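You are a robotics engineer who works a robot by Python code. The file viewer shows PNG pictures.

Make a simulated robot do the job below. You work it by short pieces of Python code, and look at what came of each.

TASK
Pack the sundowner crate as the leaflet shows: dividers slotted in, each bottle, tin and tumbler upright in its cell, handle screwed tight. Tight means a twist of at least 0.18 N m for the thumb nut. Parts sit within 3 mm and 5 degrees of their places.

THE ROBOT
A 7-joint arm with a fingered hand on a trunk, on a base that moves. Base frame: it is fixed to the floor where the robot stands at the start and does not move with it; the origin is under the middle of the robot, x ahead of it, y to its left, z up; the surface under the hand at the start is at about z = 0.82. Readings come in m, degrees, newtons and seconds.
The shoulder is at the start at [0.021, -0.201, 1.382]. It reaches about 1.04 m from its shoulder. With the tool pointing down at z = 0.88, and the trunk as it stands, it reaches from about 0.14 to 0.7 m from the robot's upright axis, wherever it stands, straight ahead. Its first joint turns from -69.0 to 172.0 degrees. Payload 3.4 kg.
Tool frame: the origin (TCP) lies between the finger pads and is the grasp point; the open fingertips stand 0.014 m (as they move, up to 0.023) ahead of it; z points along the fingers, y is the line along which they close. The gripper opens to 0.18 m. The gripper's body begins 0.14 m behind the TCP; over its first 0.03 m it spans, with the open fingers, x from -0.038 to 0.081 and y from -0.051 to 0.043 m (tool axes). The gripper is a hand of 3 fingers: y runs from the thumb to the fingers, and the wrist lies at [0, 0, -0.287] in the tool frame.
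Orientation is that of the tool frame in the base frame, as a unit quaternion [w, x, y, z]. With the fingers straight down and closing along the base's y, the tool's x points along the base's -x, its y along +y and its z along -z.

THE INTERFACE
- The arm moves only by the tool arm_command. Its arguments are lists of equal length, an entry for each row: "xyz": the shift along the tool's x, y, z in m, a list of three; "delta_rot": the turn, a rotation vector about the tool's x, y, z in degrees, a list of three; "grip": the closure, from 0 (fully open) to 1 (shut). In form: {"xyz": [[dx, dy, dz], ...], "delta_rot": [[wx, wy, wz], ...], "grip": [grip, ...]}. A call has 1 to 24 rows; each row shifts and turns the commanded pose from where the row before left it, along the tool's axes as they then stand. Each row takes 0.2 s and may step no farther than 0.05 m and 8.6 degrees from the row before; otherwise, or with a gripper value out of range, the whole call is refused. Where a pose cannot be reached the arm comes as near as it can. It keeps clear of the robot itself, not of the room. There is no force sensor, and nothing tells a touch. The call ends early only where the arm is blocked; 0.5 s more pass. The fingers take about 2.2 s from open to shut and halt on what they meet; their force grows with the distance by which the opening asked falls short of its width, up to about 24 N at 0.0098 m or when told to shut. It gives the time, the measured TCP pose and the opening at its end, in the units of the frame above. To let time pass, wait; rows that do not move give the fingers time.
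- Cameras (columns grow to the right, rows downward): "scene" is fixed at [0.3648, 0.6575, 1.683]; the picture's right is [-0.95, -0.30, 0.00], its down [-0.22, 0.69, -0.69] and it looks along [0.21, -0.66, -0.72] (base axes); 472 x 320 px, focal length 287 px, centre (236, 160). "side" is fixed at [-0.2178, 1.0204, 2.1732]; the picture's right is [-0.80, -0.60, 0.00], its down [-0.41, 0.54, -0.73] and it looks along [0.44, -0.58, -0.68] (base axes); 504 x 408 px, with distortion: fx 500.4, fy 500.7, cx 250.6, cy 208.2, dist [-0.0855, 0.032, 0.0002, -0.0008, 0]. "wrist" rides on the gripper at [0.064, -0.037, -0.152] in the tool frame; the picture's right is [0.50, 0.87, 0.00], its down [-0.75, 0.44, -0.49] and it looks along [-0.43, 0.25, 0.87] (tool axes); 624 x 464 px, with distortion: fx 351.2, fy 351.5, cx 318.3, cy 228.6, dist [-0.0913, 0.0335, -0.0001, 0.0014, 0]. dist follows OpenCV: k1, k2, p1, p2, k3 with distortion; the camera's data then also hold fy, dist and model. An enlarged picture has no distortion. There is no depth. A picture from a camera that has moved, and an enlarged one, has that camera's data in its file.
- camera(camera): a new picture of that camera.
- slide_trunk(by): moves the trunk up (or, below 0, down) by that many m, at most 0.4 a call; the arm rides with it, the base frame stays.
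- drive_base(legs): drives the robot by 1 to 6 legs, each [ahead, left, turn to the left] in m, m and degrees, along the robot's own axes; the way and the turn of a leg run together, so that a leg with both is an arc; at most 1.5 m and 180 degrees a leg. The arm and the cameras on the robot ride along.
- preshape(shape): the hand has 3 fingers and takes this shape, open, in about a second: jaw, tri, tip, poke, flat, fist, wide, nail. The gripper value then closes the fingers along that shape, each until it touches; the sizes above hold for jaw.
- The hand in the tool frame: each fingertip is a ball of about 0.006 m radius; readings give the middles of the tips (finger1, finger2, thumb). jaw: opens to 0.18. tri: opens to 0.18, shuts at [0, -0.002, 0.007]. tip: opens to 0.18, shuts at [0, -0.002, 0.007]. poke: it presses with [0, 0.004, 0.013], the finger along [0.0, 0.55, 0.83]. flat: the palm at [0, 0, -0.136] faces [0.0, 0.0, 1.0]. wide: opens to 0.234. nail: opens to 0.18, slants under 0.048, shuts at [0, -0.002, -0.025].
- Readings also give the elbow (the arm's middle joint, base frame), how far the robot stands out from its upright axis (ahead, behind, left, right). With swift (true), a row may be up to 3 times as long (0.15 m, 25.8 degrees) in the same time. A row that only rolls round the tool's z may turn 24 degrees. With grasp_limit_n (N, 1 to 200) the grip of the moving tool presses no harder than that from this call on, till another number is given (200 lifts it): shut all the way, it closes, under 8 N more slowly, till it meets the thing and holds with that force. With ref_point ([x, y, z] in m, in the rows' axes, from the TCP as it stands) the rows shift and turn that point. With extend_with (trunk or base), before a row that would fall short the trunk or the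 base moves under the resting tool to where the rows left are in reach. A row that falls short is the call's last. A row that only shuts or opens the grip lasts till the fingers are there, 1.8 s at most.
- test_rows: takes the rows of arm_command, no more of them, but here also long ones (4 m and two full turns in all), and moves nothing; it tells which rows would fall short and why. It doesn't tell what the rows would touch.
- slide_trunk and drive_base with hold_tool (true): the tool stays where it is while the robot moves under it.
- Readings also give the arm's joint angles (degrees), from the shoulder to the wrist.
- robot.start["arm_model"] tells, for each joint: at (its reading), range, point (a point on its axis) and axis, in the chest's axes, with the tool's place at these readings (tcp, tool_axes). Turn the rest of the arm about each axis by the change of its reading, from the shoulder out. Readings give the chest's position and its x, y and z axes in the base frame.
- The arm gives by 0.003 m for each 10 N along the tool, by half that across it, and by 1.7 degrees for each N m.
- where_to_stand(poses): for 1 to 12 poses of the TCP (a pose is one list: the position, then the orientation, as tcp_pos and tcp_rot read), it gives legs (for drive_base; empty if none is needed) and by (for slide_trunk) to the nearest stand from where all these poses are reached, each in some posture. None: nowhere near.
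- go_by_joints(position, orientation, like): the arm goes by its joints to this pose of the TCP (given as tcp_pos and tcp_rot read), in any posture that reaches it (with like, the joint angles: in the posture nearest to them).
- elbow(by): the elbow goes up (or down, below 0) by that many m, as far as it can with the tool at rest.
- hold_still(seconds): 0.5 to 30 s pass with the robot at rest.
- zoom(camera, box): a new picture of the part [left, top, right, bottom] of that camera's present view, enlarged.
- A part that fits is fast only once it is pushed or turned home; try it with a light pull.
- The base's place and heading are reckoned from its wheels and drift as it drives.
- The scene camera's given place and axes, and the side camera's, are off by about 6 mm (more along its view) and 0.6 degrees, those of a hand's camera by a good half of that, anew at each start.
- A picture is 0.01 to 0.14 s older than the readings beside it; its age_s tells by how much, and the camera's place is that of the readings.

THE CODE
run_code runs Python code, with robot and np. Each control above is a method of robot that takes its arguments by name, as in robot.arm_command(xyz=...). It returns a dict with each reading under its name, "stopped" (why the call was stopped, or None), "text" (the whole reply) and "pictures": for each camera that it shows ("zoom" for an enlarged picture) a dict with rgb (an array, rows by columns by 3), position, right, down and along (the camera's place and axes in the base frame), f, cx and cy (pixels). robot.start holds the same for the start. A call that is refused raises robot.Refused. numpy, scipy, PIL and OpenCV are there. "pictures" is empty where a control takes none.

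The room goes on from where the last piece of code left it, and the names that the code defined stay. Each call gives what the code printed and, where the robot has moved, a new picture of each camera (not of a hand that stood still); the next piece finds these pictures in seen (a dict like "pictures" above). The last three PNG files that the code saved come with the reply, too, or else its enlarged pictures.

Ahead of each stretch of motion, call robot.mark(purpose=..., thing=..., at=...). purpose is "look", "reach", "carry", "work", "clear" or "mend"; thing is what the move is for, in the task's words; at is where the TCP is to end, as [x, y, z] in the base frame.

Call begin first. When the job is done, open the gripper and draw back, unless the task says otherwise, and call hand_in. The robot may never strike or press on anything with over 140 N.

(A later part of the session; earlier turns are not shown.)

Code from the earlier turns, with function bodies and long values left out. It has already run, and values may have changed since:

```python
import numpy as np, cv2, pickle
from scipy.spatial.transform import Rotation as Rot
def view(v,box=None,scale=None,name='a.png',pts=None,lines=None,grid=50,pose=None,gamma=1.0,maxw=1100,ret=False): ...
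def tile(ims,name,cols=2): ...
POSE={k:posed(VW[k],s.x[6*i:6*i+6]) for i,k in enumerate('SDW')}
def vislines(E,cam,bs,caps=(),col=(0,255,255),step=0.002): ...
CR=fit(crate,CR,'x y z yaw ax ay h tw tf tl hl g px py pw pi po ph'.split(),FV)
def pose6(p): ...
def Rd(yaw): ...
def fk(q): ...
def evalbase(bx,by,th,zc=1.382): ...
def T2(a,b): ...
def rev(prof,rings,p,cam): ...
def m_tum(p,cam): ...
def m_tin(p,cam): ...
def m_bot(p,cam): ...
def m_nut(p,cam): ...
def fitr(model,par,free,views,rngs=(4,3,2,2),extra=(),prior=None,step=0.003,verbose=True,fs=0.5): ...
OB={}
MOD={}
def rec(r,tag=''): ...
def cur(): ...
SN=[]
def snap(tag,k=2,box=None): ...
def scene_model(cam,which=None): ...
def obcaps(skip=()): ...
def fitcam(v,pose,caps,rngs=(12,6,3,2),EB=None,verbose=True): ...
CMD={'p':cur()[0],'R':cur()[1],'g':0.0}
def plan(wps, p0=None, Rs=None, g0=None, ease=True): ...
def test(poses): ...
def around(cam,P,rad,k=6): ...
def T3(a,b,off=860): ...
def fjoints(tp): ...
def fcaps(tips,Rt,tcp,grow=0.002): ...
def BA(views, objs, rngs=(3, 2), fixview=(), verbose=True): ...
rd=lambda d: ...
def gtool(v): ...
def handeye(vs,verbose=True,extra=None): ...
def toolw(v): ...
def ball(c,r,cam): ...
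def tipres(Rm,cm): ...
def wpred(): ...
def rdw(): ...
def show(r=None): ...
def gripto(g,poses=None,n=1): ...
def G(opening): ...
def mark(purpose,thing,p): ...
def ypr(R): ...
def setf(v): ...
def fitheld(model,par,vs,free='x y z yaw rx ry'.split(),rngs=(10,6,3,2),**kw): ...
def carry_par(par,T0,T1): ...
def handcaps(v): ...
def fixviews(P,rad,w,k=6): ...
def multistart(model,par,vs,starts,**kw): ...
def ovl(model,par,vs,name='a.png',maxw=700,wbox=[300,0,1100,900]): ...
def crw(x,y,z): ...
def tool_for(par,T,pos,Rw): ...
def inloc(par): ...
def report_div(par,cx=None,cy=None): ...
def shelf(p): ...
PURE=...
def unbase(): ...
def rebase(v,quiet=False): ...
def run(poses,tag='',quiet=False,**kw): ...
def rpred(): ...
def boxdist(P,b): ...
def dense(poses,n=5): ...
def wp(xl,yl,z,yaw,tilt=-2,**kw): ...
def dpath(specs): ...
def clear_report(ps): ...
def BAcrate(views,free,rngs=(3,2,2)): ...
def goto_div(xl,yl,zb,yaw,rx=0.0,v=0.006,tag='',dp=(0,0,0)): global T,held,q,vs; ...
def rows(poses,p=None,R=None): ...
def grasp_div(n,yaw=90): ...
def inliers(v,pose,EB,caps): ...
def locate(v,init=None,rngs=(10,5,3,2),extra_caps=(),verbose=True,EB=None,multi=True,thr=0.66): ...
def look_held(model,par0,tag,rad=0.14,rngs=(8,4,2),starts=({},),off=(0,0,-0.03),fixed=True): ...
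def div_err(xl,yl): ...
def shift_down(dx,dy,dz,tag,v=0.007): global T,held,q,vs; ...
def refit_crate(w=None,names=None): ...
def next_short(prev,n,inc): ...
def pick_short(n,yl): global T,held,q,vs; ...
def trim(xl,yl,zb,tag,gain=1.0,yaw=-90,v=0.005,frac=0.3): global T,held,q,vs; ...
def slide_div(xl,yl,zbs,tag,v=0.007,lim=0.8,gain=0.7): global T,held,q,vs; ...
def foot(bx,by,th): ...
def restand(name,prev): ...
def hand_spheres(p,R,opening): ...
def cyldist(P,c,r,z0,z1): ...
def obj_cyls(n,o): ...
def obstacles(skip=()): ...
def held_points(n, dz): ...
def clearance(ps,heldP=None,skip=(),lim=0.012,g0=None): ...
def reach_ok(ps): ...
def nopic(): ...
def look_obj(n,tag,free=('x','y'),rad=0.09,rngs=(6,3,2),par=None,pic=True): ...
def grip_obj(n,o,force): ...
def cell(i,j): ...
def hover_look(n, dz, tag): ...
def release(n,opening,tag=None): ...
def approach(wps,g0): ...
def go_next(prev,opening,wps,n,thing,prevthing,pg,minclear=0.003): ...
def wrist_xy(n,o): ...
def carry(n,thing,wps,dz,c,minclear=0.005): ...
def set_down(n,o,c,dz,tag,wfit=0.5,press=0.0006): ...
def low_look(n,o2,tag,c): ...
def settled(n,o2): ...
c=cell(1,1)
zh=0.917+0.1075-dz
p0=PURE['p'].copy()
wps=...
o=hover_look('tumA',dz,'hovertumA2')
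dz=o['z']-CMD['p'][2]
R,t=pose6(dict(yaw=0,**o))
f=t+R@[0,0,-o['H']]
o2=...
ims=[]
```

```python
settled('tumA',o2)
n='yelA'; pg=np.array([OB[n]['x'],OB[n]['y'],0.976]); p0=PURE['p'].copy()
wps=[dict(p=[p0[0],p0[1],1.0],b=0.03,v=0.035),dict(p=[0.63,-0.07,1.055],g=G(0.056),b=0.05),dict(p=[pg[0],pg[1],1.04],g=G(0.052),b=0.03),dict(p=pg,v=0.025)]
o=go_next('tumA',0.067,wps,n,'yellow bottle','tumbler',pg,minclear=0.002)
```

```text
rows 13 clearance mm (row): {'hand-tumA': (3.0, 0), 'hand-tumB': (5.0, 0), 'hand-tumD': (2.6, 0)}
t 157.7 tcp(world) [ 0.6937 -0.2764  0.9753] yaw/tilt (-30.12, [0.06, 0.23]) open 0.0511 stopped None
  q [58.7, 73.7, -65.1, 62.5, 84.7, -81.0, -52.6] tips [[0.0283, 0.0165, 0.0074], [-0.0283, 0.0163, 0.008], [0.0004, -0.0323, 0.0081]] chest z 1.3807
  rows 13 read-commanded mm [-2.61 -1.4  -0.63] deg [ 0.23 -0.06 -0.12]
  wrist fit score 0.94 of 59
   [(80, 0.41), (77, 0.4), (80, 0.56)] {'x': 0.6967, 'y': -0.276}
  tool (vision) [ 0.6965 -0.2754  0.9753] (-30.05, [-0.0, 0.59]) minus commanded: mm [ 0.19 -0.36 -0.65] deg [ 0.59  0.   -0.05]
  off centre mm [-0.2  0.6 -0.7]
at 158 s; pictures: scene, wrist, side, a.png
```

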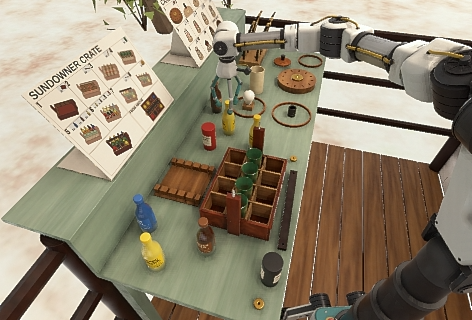

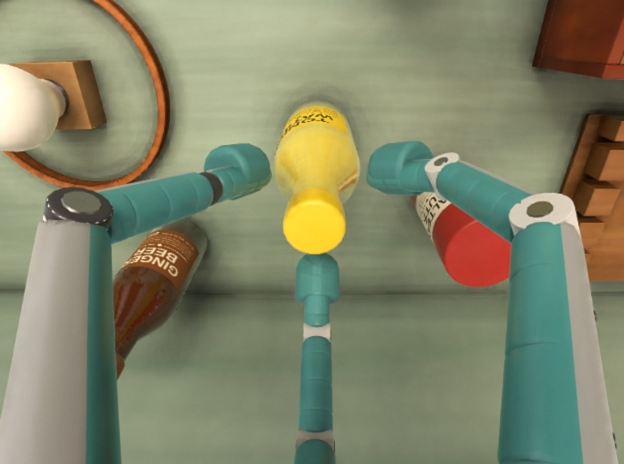

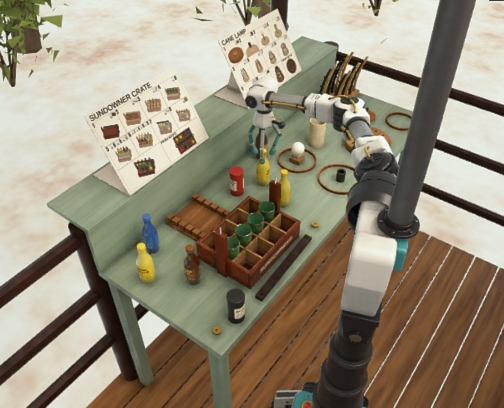

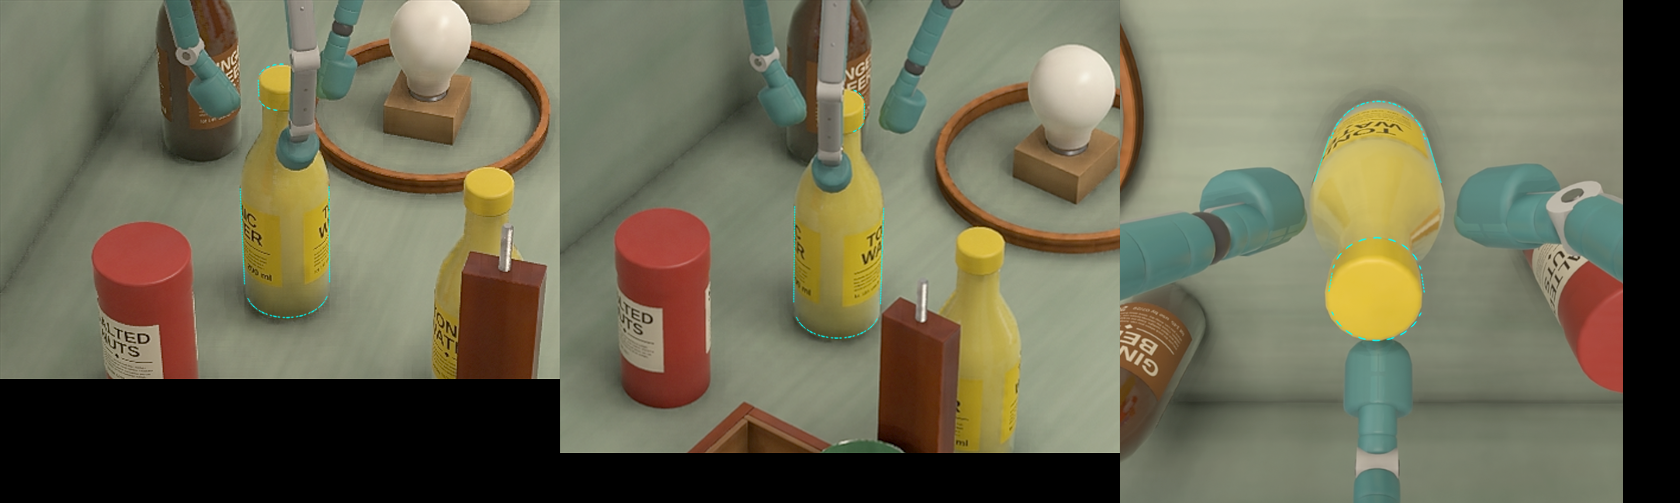

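```python
o=wrist_xy('yelA',o); mark('reach','yellow bottle',[o['x'],o['y'],0.976]); dz=grip_obj('yelA',o,24); print(dz)
c=cell(2,2); zh=0.919+o['H']-dz; p0=PURE['p'].copy()
wps=[dict(p=[p0[0],p0[1],1.03],v=0.025,b=0.03),dict(p=[0.66,-0.17,zh+0.03],v=0.04,b=0.05),dict(p=[0.63,0.03,zh+0.025],b=0.04),dict(p=[c[0],c[1],zh],v=0.025)]
o=carry('yelA','yellow bottle',wps,dz,c)
```

```text
wrist-only off centre mm [0.  0.7]
t 159.5 tcp(world) [ 0.6933 -0.2761  0.9752] yaw/tilt (-30.12, [0.06, 0.23]) open 0.022 stopped None
  q [58.7, 73.7, -65.1, 62.4, 84.7, -81.0, -52.7] tips [[0.0128, 0.0085, 0.0061], [-0.0137, 0.0083, 0.0069], [-0.0001, -0.0152, 0.0067]] chest z 1.3807
  rows 2 read-commanded mm [-3.05 -0.47 -0.73] deg [ 0.23 -0.06 -0.12]
  tip radii [0.0154 0.016  0.0152]
0.01566166076011999
  rows 14 clearance mm (row): {}
t 162.8 tcp(world) [0.5925 0.0834 1.0644] yaw/tilt (-30.12, [0.14, 0.09]) open 0.022 stopped None
  q [64.8, 69.5, -64.7, 117.8, 82.5, -95.3, 6.1] tips [[0.0125, 0.0081, 0.0056], [-0.014, 0.0084, 0.0072], [0.0006, -0.014, 0.0059]] chest z 1.3799
  rows 14 read-commanded mm [-1.37  0.53 -2.72] deg [ 0.09 -0.14 -0.12]
  wrist fit score 0.81 of 1135
   [(76, 0.53), (73, 0.48), (77, 0.35)] {'x': 0.5946, 'y': 0.0848, 'z': 1.0806, 'rx': -1.3705, 'ry': 1.2712}
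  tool (vision) [0.5929 0.0839 1.0646] (-30.09, [-0.01, 0.08]) minus commanded: mm [-1.02  1.06 -2.51] deg [ 0.08  0.01 -0.09]
  top local [ 73.   38.  254.8] foot local [69.4 34.1 91.2] tilt -1.37 1.27
at 163 s; pictures: scene, wrist, side, a.png
```

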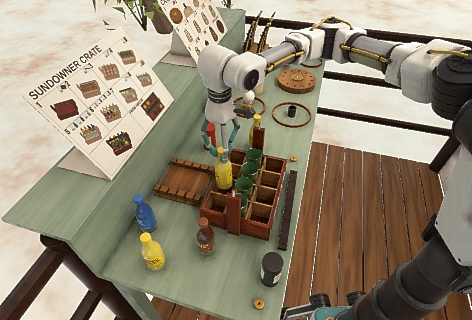

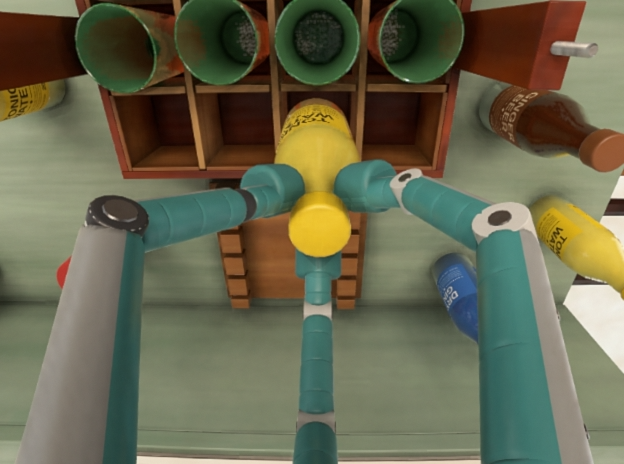

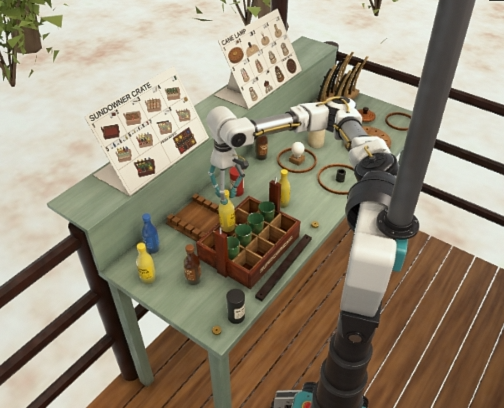

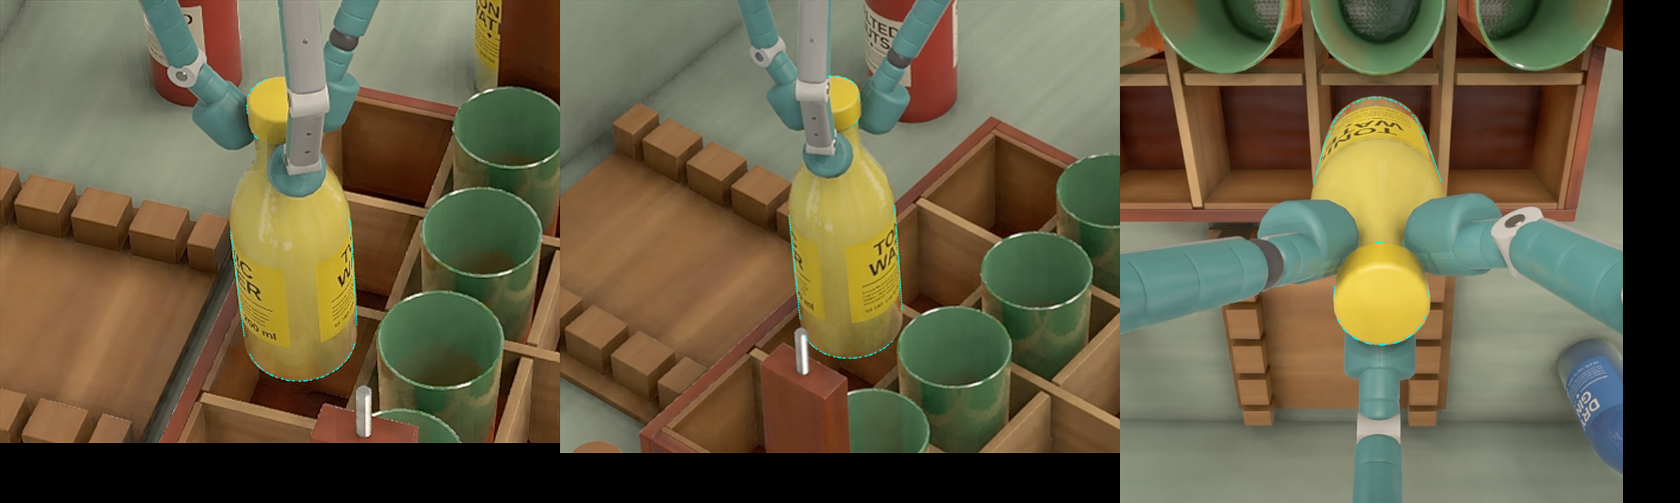

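```python
def set_down(n,o,c,dz,tag,wfit=0.9,press=0.0004,lev=0.85):
    R,t=pose6(dict(yaw=0,**o)); f1=t+R@[0,0,-o['H']]; f2=CMD['p']+CMD['R']@[0,0,o['H']-dz]
    f=wfit*f1+(1-wfit)*f2; f[2]=f1[2]; p0=CMD['p'].copy()
    ax=np.cross(R[:,2],[0,0,1]); Q=Rot.from_rotvec(ax*lev).as_matrix(); Rn=Q@CMD['R']
    pe=np.array([c[0],c[1],CR['z']+0.010-press])+Q@(p0-f); ph=np.array([pe[0],pe[1],p0[2]])
    ps=plan([dict(p=ph+[0,0,-0.005],R=Rn,v=0.008,w=1.2,b=0.002),dict(p=ph+[0,0,-0.026],v=0.010,b=0.002),dict(p=pe+[0,0,0.008],v=0.018,b=0.003),dict(p=pe,v=0.006)])
    r=run(ps,tag,quiet=True); print('  tips',r['fingertips'])
    o2=dict(o); o2.update(x=c[0],y=c[1],z=CR['z']+0.010+o['H'],rx=0.0,ry=0.0)
    return low_look(n,o2,tag,c)
dz=o['z']-CMD['p'][2]; print(dz)
o2=set_down('yelA',o,c,dz,'downyelA')
```

```text
0.015959896966233567
  tips [[0.0125, 0.0081, 0.0056], [-0.014, 0.0084, 0.0072], [0.0006, -0.014, 0.0059]]
  wrist fit score 0.78 of 575
   [(42, 0.3), (23, 0.25), (75, 0.26)] {'x': 0.5943, 'y': 0.0829, 'z': 1.001, 'rx': -0.1479, 'ry': 0.5499}
  tool (vision) [0.5929 0.0822 0.9846] (-30.08, [1.08, 1.3]) minus commanded: mm [-0.88  0.78 -0.97] deg [ 0.14 -0.   -0.08]
  top local [ 72.7  36.1 175.3] foot local [71.2 35.7 11.6] tilt -0.15 0.55 tool local [ 71.4  35.4 158.8] cell [72.3 36.   0. ]
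at 165 s; pictures: scene, wrist, side, a.png
```

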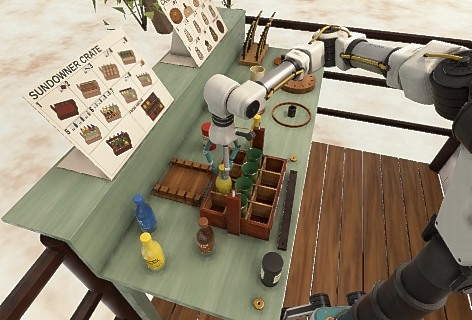

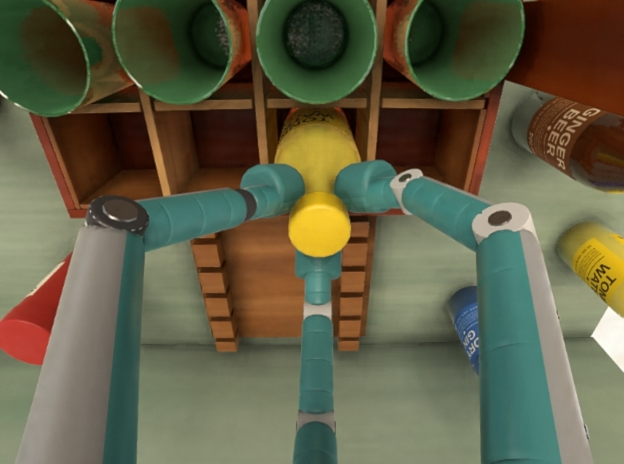

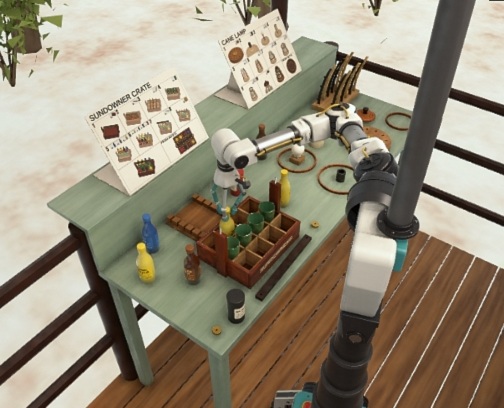

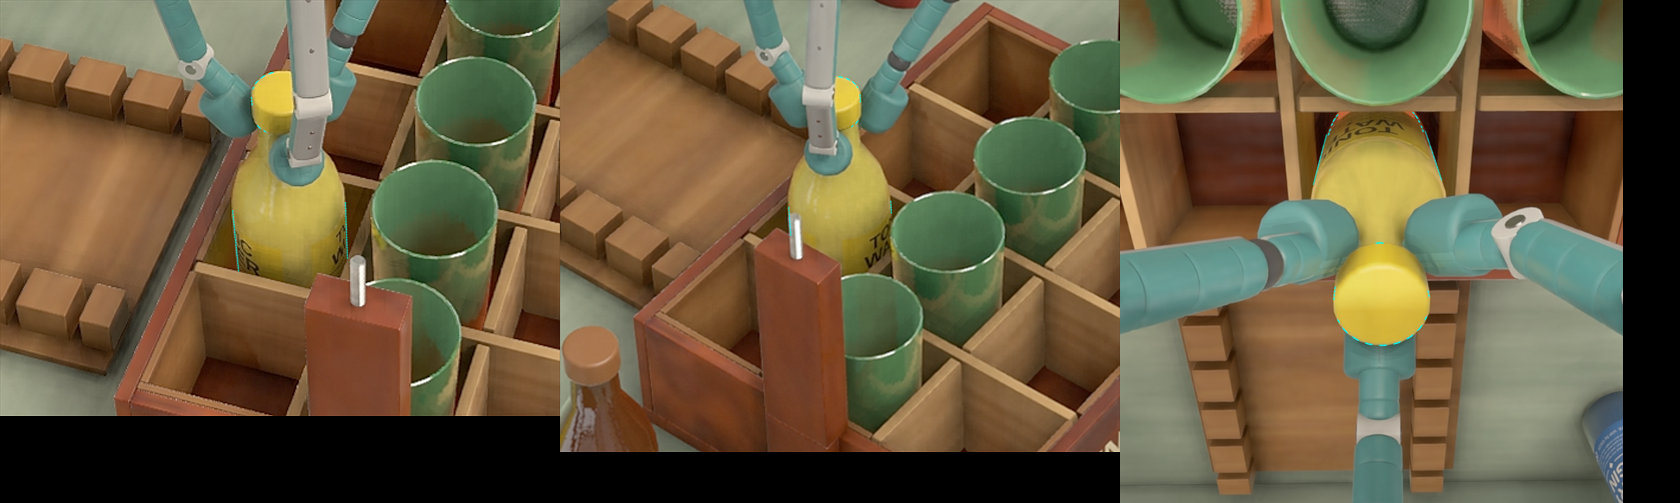

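```python
def settled(n,o2):
    R,t=pose6(dict(yaw=0,**o2)); f=t+R@[0,0,-o2['H']]; f=0.7*f+0.3*t
    OB[n]={**o2,'x':f[0],'y':f[1],'z':OB[n]['z']+0.010,'rx':0.0,'ry':0.0,'held':False}
settled('yelA',o2)
n='yelC'; pg=np.array([OB[n]['x'],OB[n]['y'],0.976]); p0=PURE['p'].copy()
wps=[dict(p=[p0[0],p0[1],1.045],b=0.025,v=0.035),dict(p=[0.665,0.22,1.06],R=Rd(-30),b=0.05),dict(p=[pg[0],pg[1],1.04],b=0.03),dict(p=pg,v=0.025)]
o=go_next('yelA',0.052,wps,n,'yellow bottle','yellow bottle',pg)
```

```text
rows 12 clearance mm (row): {'hand-yelA': (10.8, 0)}
t 170.1 tcp(world) [0.7114 0.3696 0.9759] yaw/tilt (-30.12, [0.06, 0.23]) open 0.051 stopped None
  q [71.1, 21.4, -74.4, 67.1, 70.3, -90.3, 3.3] tips [[0.028, 0.0166, 0.0084], [-0.0283, 0.0151, 0.0067], [0.0009, -0.0325, 0.0082]] chest z 1.3815
  rows 12 read-commanded mm [-0.7  -1.49 -0.13] deg [ 0.23 -0.06 -0.12]
  wrist fit score 0.87 of 78
   [(90, 0.37), (102, 0.28), (44, 0.98)] {'x': 0.7121, 'y': 0.3711}
  tool (vision) [0.7116 0.3701 0.9748] (-30.86, [0.01, 0.23]) minus commanded: mm [-0.49 -1.06 -1.24] deg [ 0.23 -0.01 -0.86]
  off centre mm [-0.5 -1.  -1.2]
at 170 s; pictures: scene, wrist, side, a.png
```

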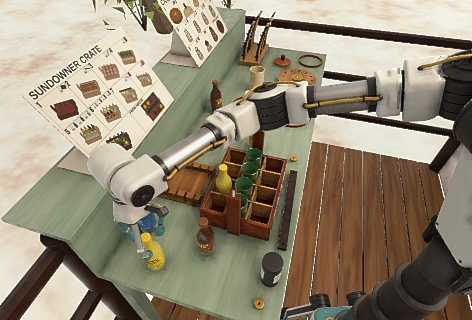

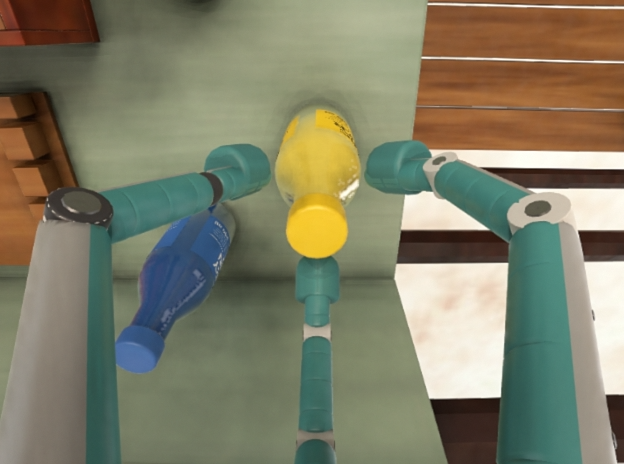

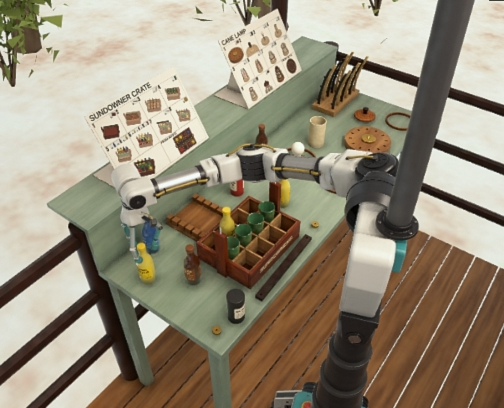

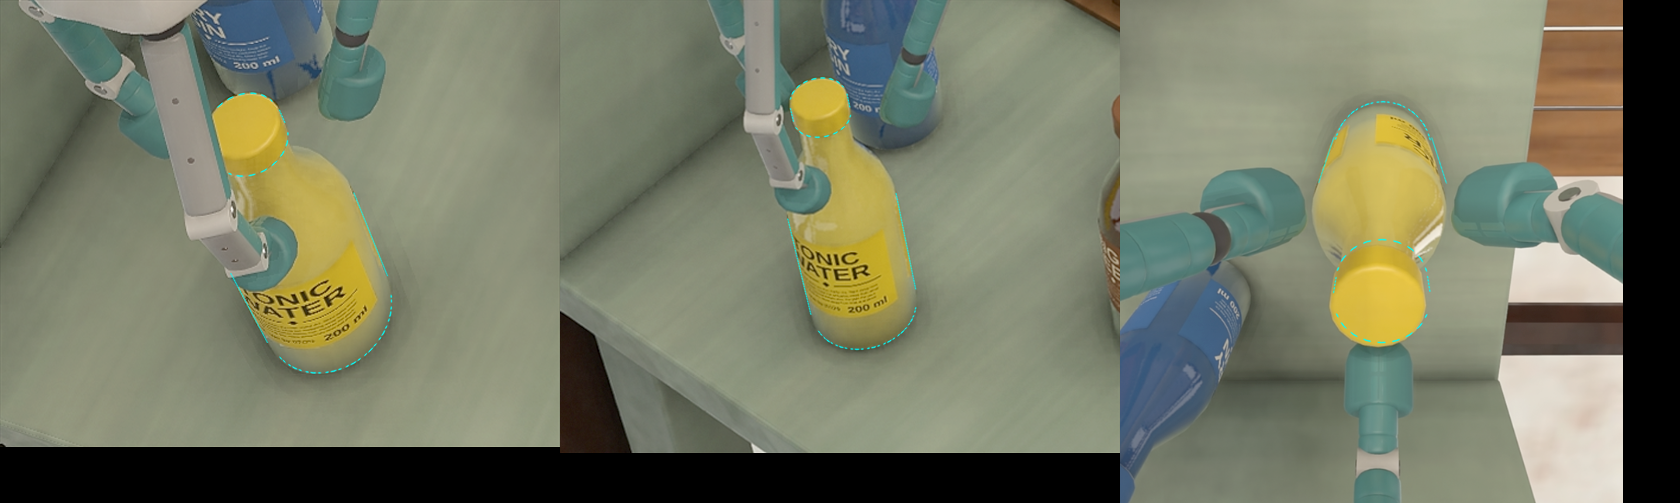

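```python
o=wrist_xy('yelC',o); mark('reach','yellow bottle',[o['x'],o['y'],0.976]); dz=grip_obj('yelC',o,24); print(dz)
c=cell(2,3); zh=0.919+o['H']-dz; p0=PURE['p'].copy()
wps=[dict(p=[p0[0],p0[1],1.02],v=0.025,b=0.025),dict(p=[0.685,0.25,zh+0.03],v=0.04,b=0.05),dict(p=[0.64,0.165,zh+0.025],b=0.03),dict(p=[c[0],c[1],zh],v=0.025)]
o=carry('yelC','yellow bottle',wps,dz,c)
```

```text
wrist-only off centre mm [-2.4  0.3]
t 172.1 tcp(world) [0.7123 0.3702 0.9744] yaw/tilt (-30.26, [0.09, 0.34]) open 0.0211 stopped None
  q [71.2, 21.0, -74.5, 66.2, 70.3, -90.1, 2.9] tips [[0.0122, 0.0063, 0.007], [-0.014, 0.0086, 0.0068], [0.0003, -0.0155, 0.0057]] chest z 1.3815
  rows 2 read-commanded mm [-1.57 -1.06 -1.63] deg [ 0.34 -0.09 -0.26]
  tip radii [0.0137 0.0164 0.0155]
0.015934113729151322
  rows 11 clearance mm (row): {}
t 174.8 tcp(world) [0.5927 0.1528 1.0662] yaw/tilt (-30.26, [0.2, 0.31]) open 0.021 stopped None
  q [65.5, 60.5, -65.1, 116.6, 80.4, -97.9, 12.9] tips [[0.011, 0.0072, 0.0058], [-0.0136, 0.0097, 0.0071], [0.0005, -0.014, 0.0054]] chest z 1.3832
  rows 11 read-commanded mm [-0.53 -2.02 -0.42] deg [ 0.31 -0.2  -0.26]
  wrist fit score 0.80 of 933
   [(73, 0.28), (64, 0.14), (81, 0.34)] {'x': 0.5944, 'y': 0.1534, 'z': 1.0811, 'rx': -0.1932, 'ry': 1.1469}
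  tool (vision) [0.5922 0.154  1.065 ] (-30.12, [0.01, 0.33]) minus commanded: mm [-1.01 -0.78 -1.62] deg [ 0.33 -0.01 -0.12]
  top local [ 73.5 106.6 255.4] foot local [ 70.2 106.1  91.8] tilt -0.19 1.15
at 175 s; pictures: scene, wrist, side, a.png
```

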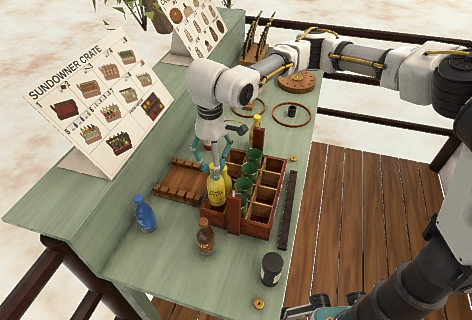

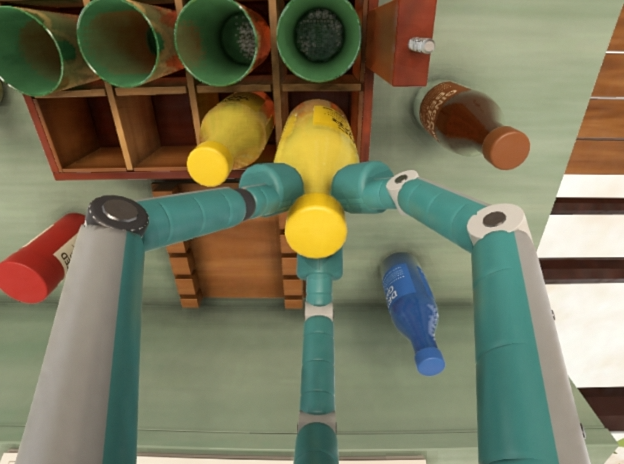

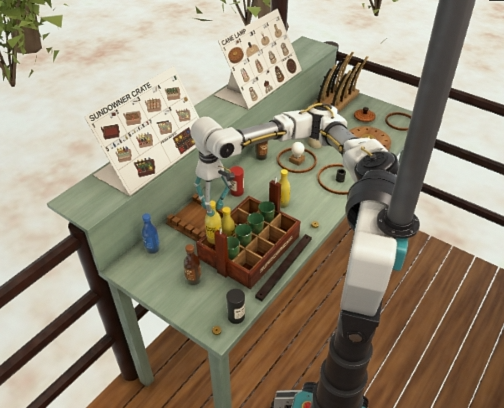

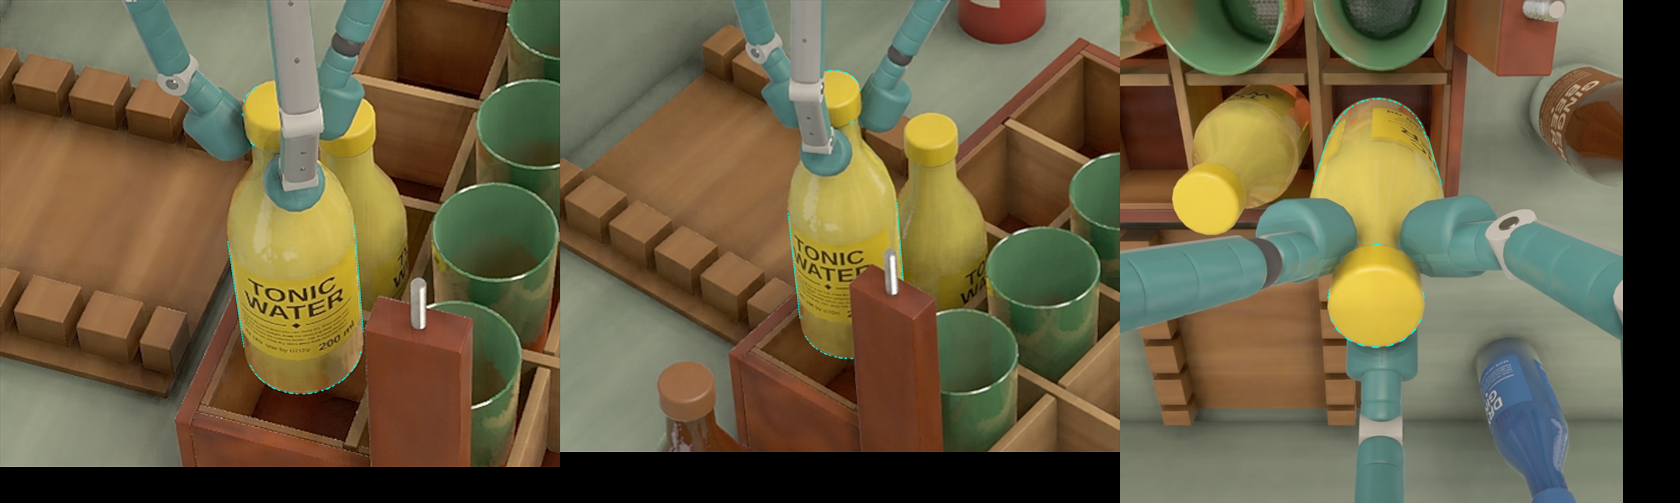

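```python
dz=o['z']-CMD['p'][2]; print(dz)
o2=set_down('yelC',o,c,dz,'downyelC',press=0.0)
```

```text
0.016125214500054774
  tips [[0.011, 0.0072, 0.0058], [-0.0136, 0.0097, 0.0071], [0.0005, -0.014, 0.0054]]
  wrist fit score 0.79 of 525
   [(35, 0.11), (24, 0.23), (76, 0.3)] {'x': 0.5939, 'y': 0.1557, 'z': 1.0008, 'rx': -0.1226, 'ry': 1.2354}
  tool (vision) [0.5914 0.1564 0.9848] (-30.09, [0.8, 0.33]) minus commanded: mm [-1.19  0.31  0.03] deg [ 0.17  0.17 -0.1 ]
  top local [ 73.1 108.9 175.1] foot local [ 69.5 108.6  11.5] tilt -0.12 1.24 tool local [ 70.6 109.6 159.1] cell [ 72.3 108.    0. ]
at 177 s; pictures: scene, wrist, side, a.png
```

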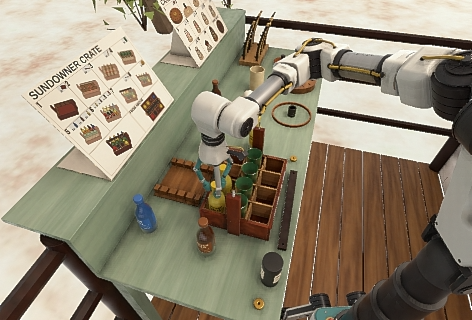

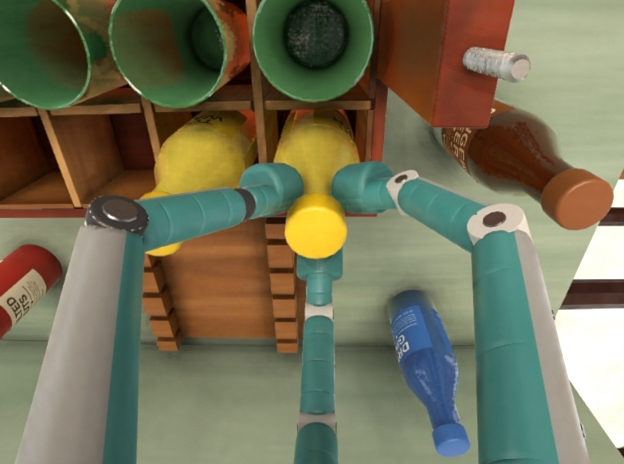

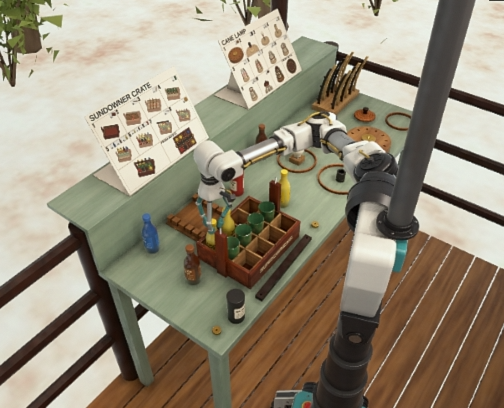

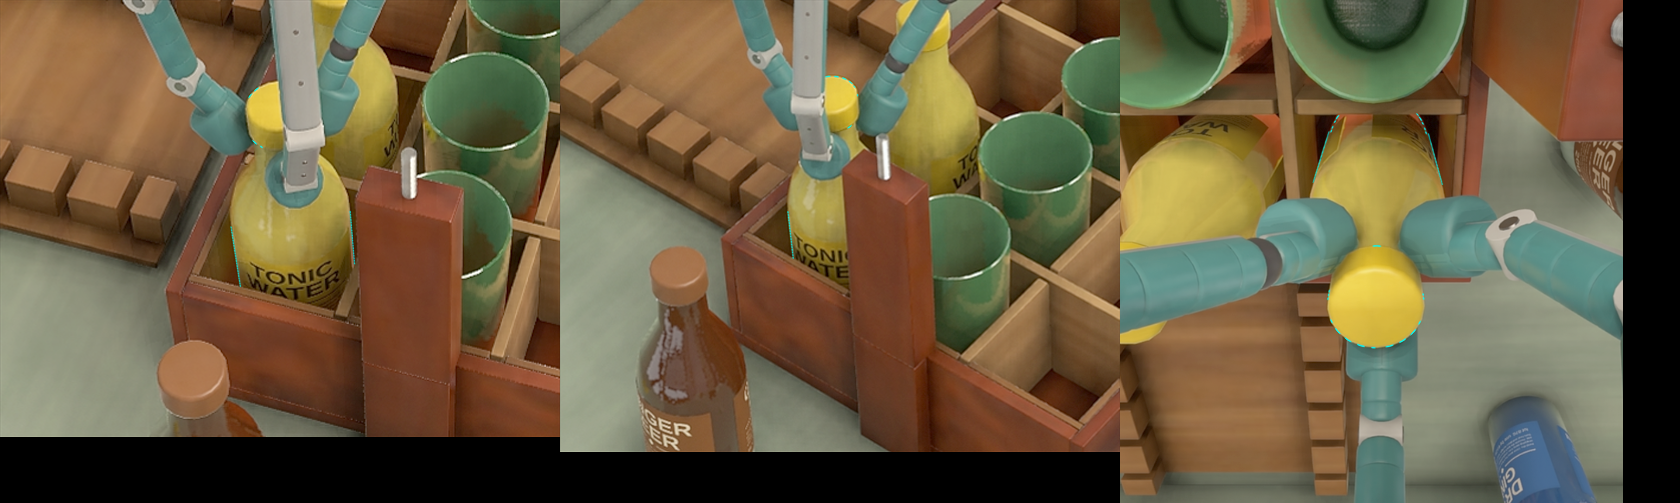

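```python
o2['ry']=0.4; settled('yelC',o2)
n='brB'; pg=np.array([OB[n]['x'],OB[n]['y'],0.976]); p0=PURE['p'].copy()
wps=[dict(p=[p0[0]+0.002,p0[1],1.04],b=0.02,v=0.035),dict(p=[0.60,0.22,1.06],R=Rd(-30),b=0.04),dict(p=[pg[0],pg[1],1.035],b=0.02),dict(p=pg,v=0.025)]
o=go_next('yelC',0.050,wps,n,'brown bottle','yellow bottle',pg)
```

```text
rows 8 clearance mm (row): {'hand-yelC': (9.7, 1), 'hand-brB': (11.1, 6)}
t 180.3 tcp(world) [0.5825 0.2809 0.9744] yaw/tilt (-30.26, [0.03, 0.12]) open 0.0497 stopped None
  q [62.5, 43.3, -73.0, 108.0, 70.1, -93.7, 21.4] tips [[0.0263, 0.0152, 0.0082], [-0.0264, 0.0146, 0.0082], [0.0002, -0.0308, 0.0064]] chest z 1.3804
  rows 8 read-commanded mm [-1.15 -0.34 -1.6 ] deg [ 0.12 -0.03 -0.26]
  wrist fit score 0.60 of 211
   [(74, 0.39), (83, 0.47), (36, 0.89)] {'x': 0.5837, 'y': 0.2812}
  tool (vision) [0.5834 0.2776 0.9696] (-30.15, [-0.27, 0.93]) minus commanded: mm [-0.29 -3.6  -6.44] deg [ 0.93  0.27 -0.15]
  off centre mm [-0.4 -3.6 -6.4]
at 180 s; pictures: scene, wrist, side, a.png
```

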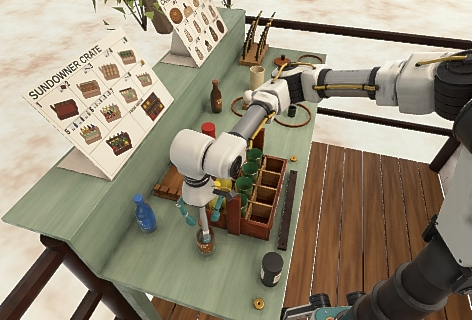

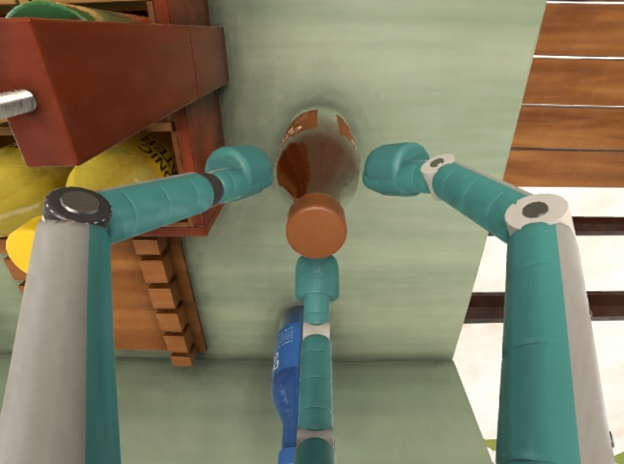

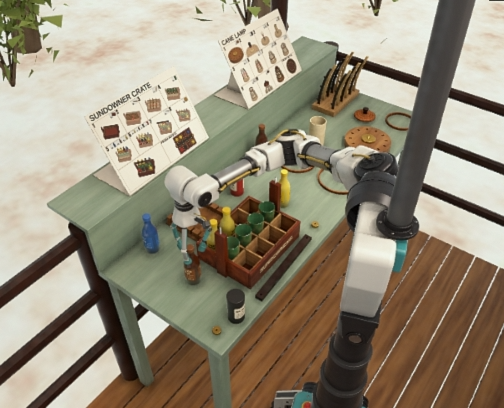

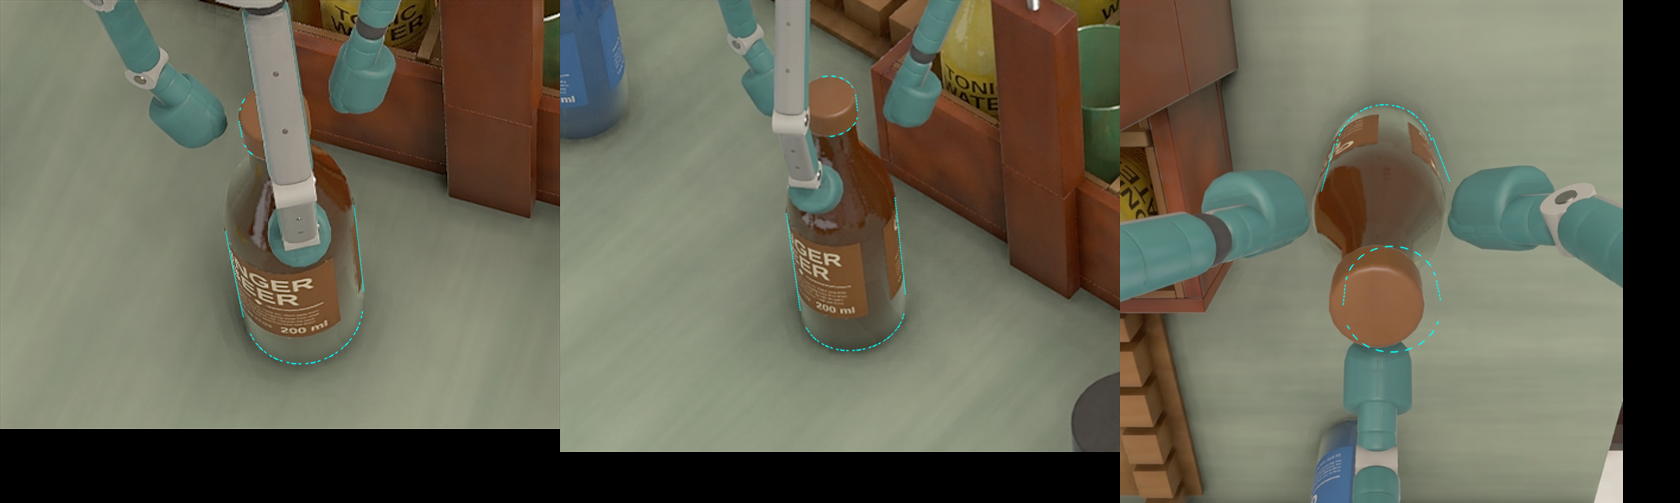

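```python
nopic()
```

```text
at 180 s; pictures: none, as the robot has not moved
```

```python
def rd_xy(n,o,pic=False):
    # offset of the part from the tool's axis, from the wrist picture alone (camera pose from the readings)
    w=SN[-1]; w['pose']=rpred(); setf(w); p,R=toolw(w)
    o1=fitr(MOD[n],{**o,'x':p[0],'y':p[1]},['x','y'],[(w,w['pose'],w['fcaps'])],rngs=(10,6,3,2),verbose=False,prior={'x':0.02,'y':0.02})
    d=np.array([o1['x']-p[0],o1['y']-p[1]]); print('  part minus tool mm (wrist)',(d*1000).round(1),'(fixed cameras)',((np.array([o['x'],o['y']])-p[:2])*1000).round(1))
    if pic: view(w,[350,100,1000,750],gamma=0.7,grid=0,pose=w['pose'],lines=vislines(MOD[n](o1,w['pose'][1]),w['pose'][1],[],w['fcaps'],step=0.001),maxw=560,name='b.png')
    CMD.update(p=p.copy(),R=R.copy()); return {**o,'x':o1['x'],'y':o1['y']}
o=rd_xy('brB',o,True)
assert np.hypot(o['x']-CMD['p'][0],o['y']-CMD['p'][1])<0.004
mark('reach','brown bottle',[o['x'],o['y'],0.976]); dz=grip_obj('brB',o,24); print(dz)
c=cell(2,1); zh=0.919+o['H']-dz; p0=PURE['p'].copy()
wps=[dict(p=[p0[0]+0.004,p0[1],1.02],v=0.025,b=0.025),dict(p=[0.68,0.23,zh+0.02],v=0.04,b=0.04),dict(p=[0.685,0.04,zh+0.025],b=0.05),dict(p=[0.63,c[1],zh+0.02],b=0.02),dict(p=[c[0],c[1],zh],v=0.025)]
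o=carry('brB','brown bottle',wps,dz,c)
```

```text
part minus tool mm (wrist) [ 2.1 -0.5] (fixed cameras) [1.2 0.4]
t 182.2 tcp(world) [0.5843 0.2805 0.9744] yaw/tilt (-30.26, [0.25, 0.06]) open 0.0212 stopped None
  q [62.6, 43.2, -73.0, 107.7, 70.0, -93.5, 21.1] tips [[0.0131, 0.0091, 0.0065], [-0.0137, 0.0082, 0.0067], [-0.0001, -0.014, 0.0054]] chest z 1.3803
  rows 2 read-commanded mm [-1.46 -0.28 -1.6 ] deg [ 0.06 -0.25 -0.26]
  tip radii [0.016 0.016 0.014]
0.016648292411774346
  rows 13 clearance mm (row): {}
t 185.3 tcp(world) [0.5938 0.009  1.0653] yaw/tilt (-30.12, [0.08, -0.13]) open 0.0206 stopped None
  q [62.9, 77.7, -63.8, 116.6, 84.3, -92.3, -2.4] tips [[0.0121, 0.0088, 0.0073], [-0.0137, 0.0082, 0.0067], [-0.0001, -0.014, 0.0054]] chest z 1.3808
  rows 13 read-commanded mm [-0.78 -1.83 -1.92] deg [-0.13 -0.08 -0.12]
  wrist fit score 0.79 of 827
   [(63, 0.53), (78, 0.35), (88, 0.5)] {'x': 0.5953, 'y': 0.0118, 'z': 1.0821, 'rx': -1.3662, 'ry': 1.5841}
  tool (vision) [0.5939 0.0108 1.0656] (-30.09, [-0.09, -0.07]) minus commanded: mm [-0.67 -0.01 -1.56] deg [-0.07  0.08 -0.09]
  top local [ 73.  -35.  256.3] foot local [ 68.4 -38.9  91.5] tilt -1.37 1.58
at 185 s; pictures: scene, wrist, side, b.png, a.png
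```

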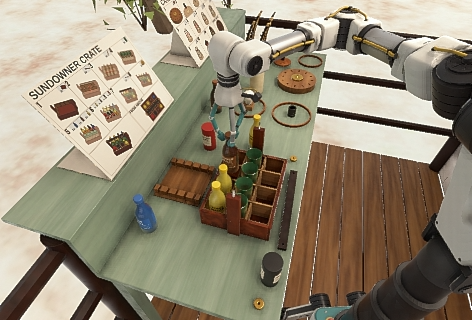

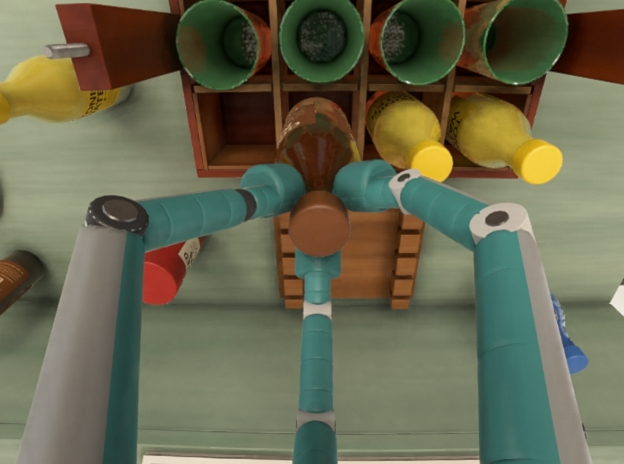

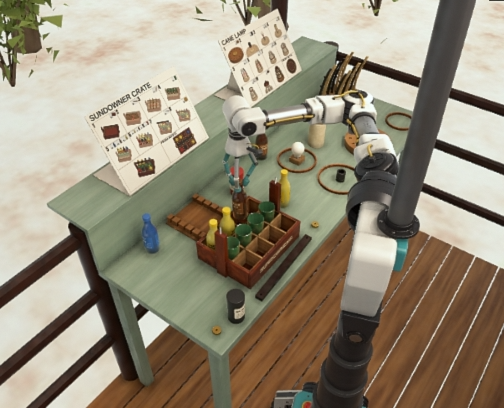

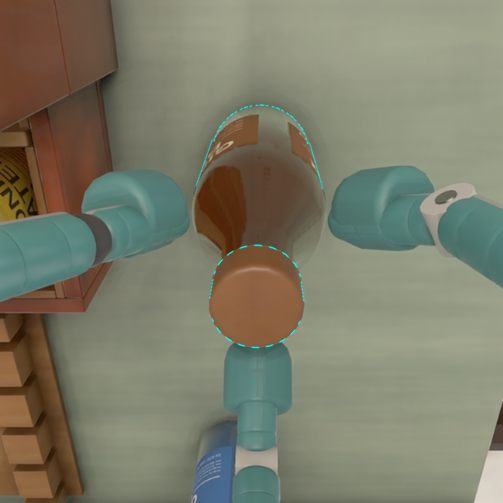

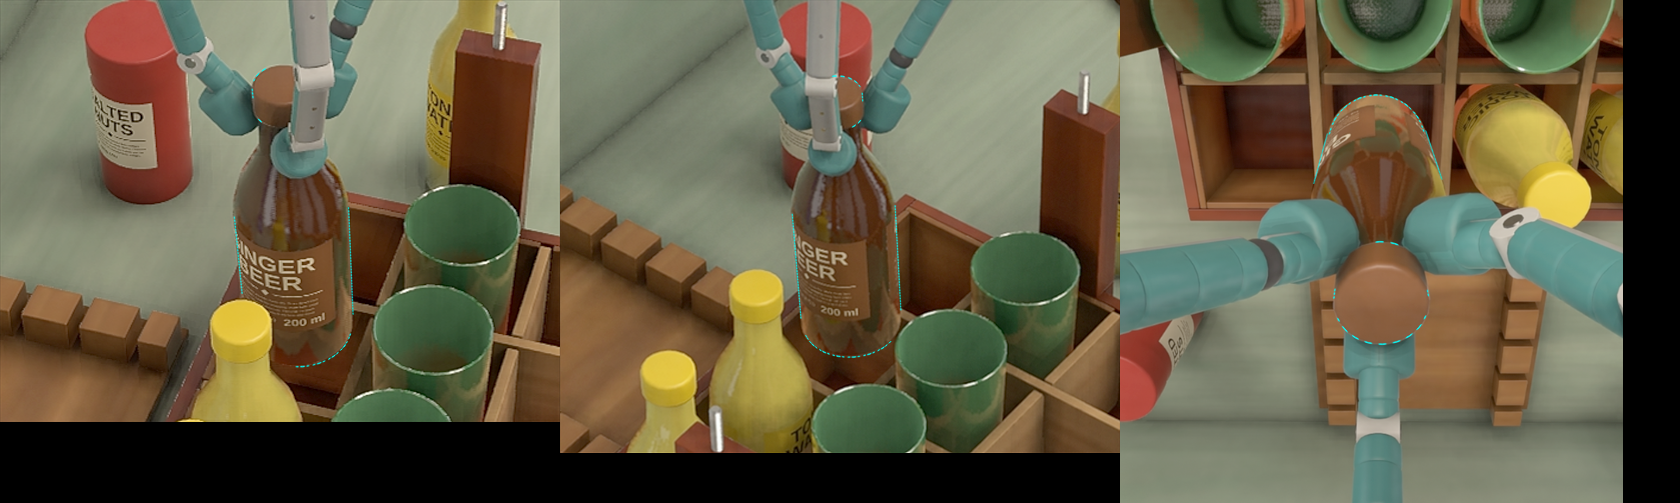

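```python
dz=o['z']-CMD['p'][2]; print(dz)
o2=set_down('brB',o,c,dz,'downbrB',press=0.0008)
```

```text
0.016448263866018165
  tips [[0.012, 0.0086, 0.0062], [-0.0137, 0.0082, 0.0067], [-0.0001, -0.014, 0.0054]]
  wrist fit score 0.77 of 424
   [(27, 0.61), (18, 0.38), (79, 0.37)] {'x': 0.5967, 'y': 0.0108, 'z': 1.0012, 'rx': -0.2291, 'ry': 0.7494}
  tool (vision) [0.5952 0.0103 0.9847] (-30.08, [1.4, 1.32]) minus commanded: mm [ 0.54 -0.16 -0.16] deg [ 0.16 -0.06 -0.08]
  top local [ 74.4 -36.  175.4] foot local [ 72.2 -36.7  10.5] tilt -0.23 0.75 tool local [ 72.9 -36.5 159. ] cell [ 72.3 -36.    0. ]
at 187 s; pictures: scene, wrist, side, a.png
```

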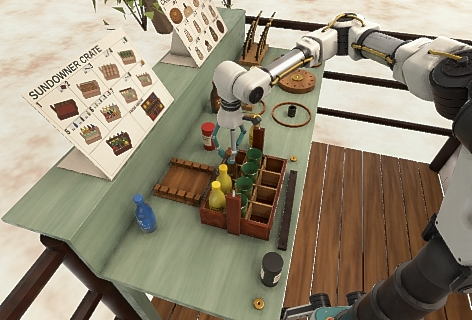

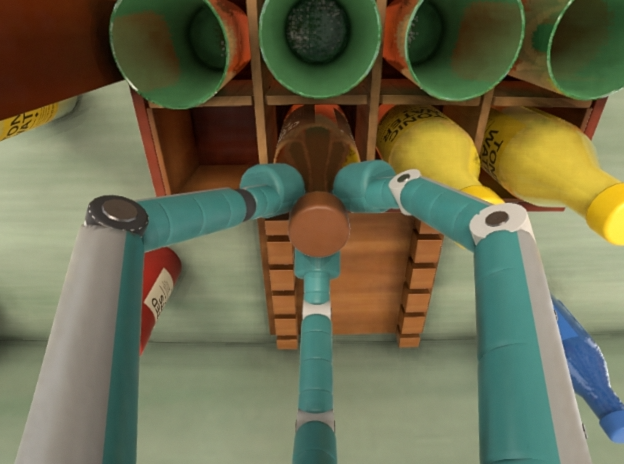

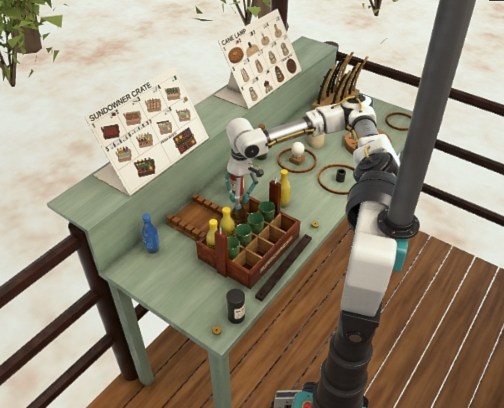

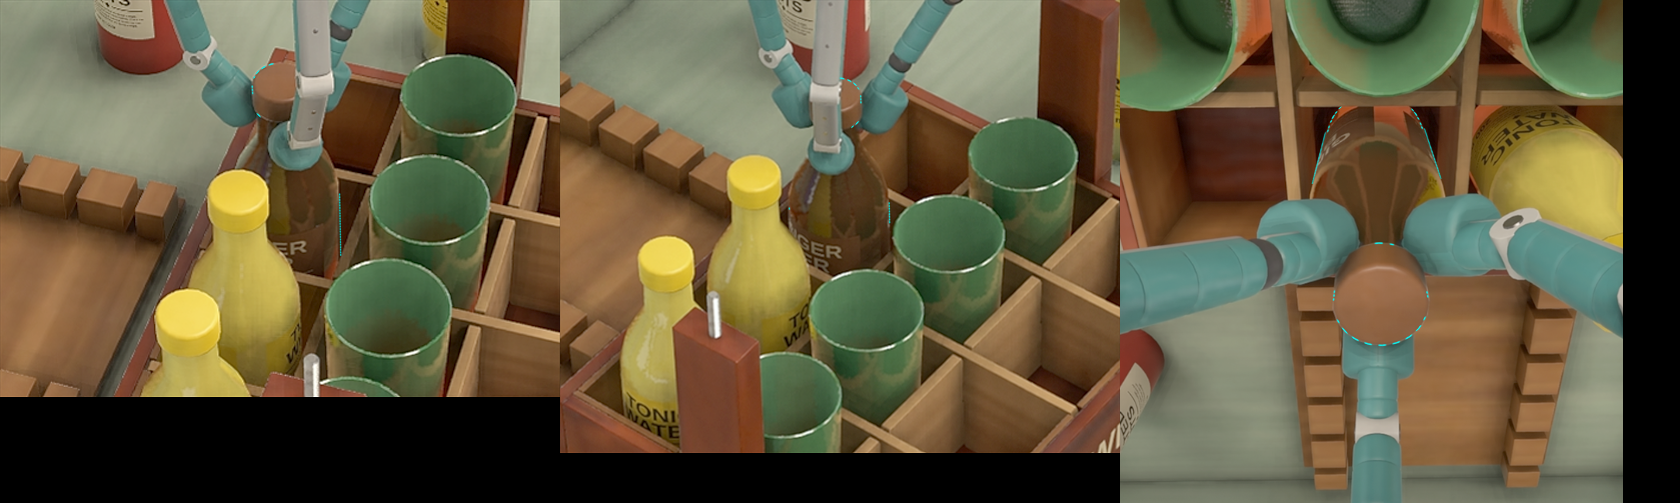

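```python
o2['ry']=0.4; settled('brB',o2)
n='blue'; pg=np.array([OB[n]['x'],OB[n]['y'],0.976]); p0=PURE['p'].copy()
wps=[dict(p=[p0[0]+0.002,p0[1],1.05],b=0.025,v=0.035),dict(p=[0.73,0.16,1.06],R=Rd(-80),b=0.05,w=10),dict(p=[pg[0],pg[1],1.04],R=Rd(-90),b=0.03),dict(p=pg,v=0.025)]
wps[1]['w']=8.3
o=go_next('brB',0.050,wps,n,'blue bottle','brown bottle',pg)
```

```text
rows 14 clearance mm (row): {'hand-brB': (10.2, 0), 'hand-blue': (11.1, 12)}
t 192.7 tcp(world) [0.796  0.2627 0.9754] yaw/tilt (-90.06, [-0.08, -0.07]) open 0.0494 stopped None
  q [74.4, 21.7, -72.7, 46.3, 71.5, -87.8, 42.6] tips [[0.0273, 0.0158, 0.0068], [-0.0268, 0.0165, 0.0082], [-0.0002, -0.0308, 0.0073]] chest z 1.3781
  rows 14 read-commanded mm [-1.37 -1.87 -0.65] deg [-0.07  0.08 -0.06]
  wrist fit score 0.65 of 363
   [(101, 0.41), (101, 0.2), (38, 0.62)] {'x': 0.7974, 'y': 0.2646}
  tool (vision) [0.7978 0.2656 0.9765] (-89.79, [0.25, 0.12]) minus commanded: mm [0.49 0.95 0.47] deg [ 0.12 -0.25  0.21]
  off centre mm [0.4 1.  0.5]
at 193 s; pictures: scene, wrist, side, a.png
```

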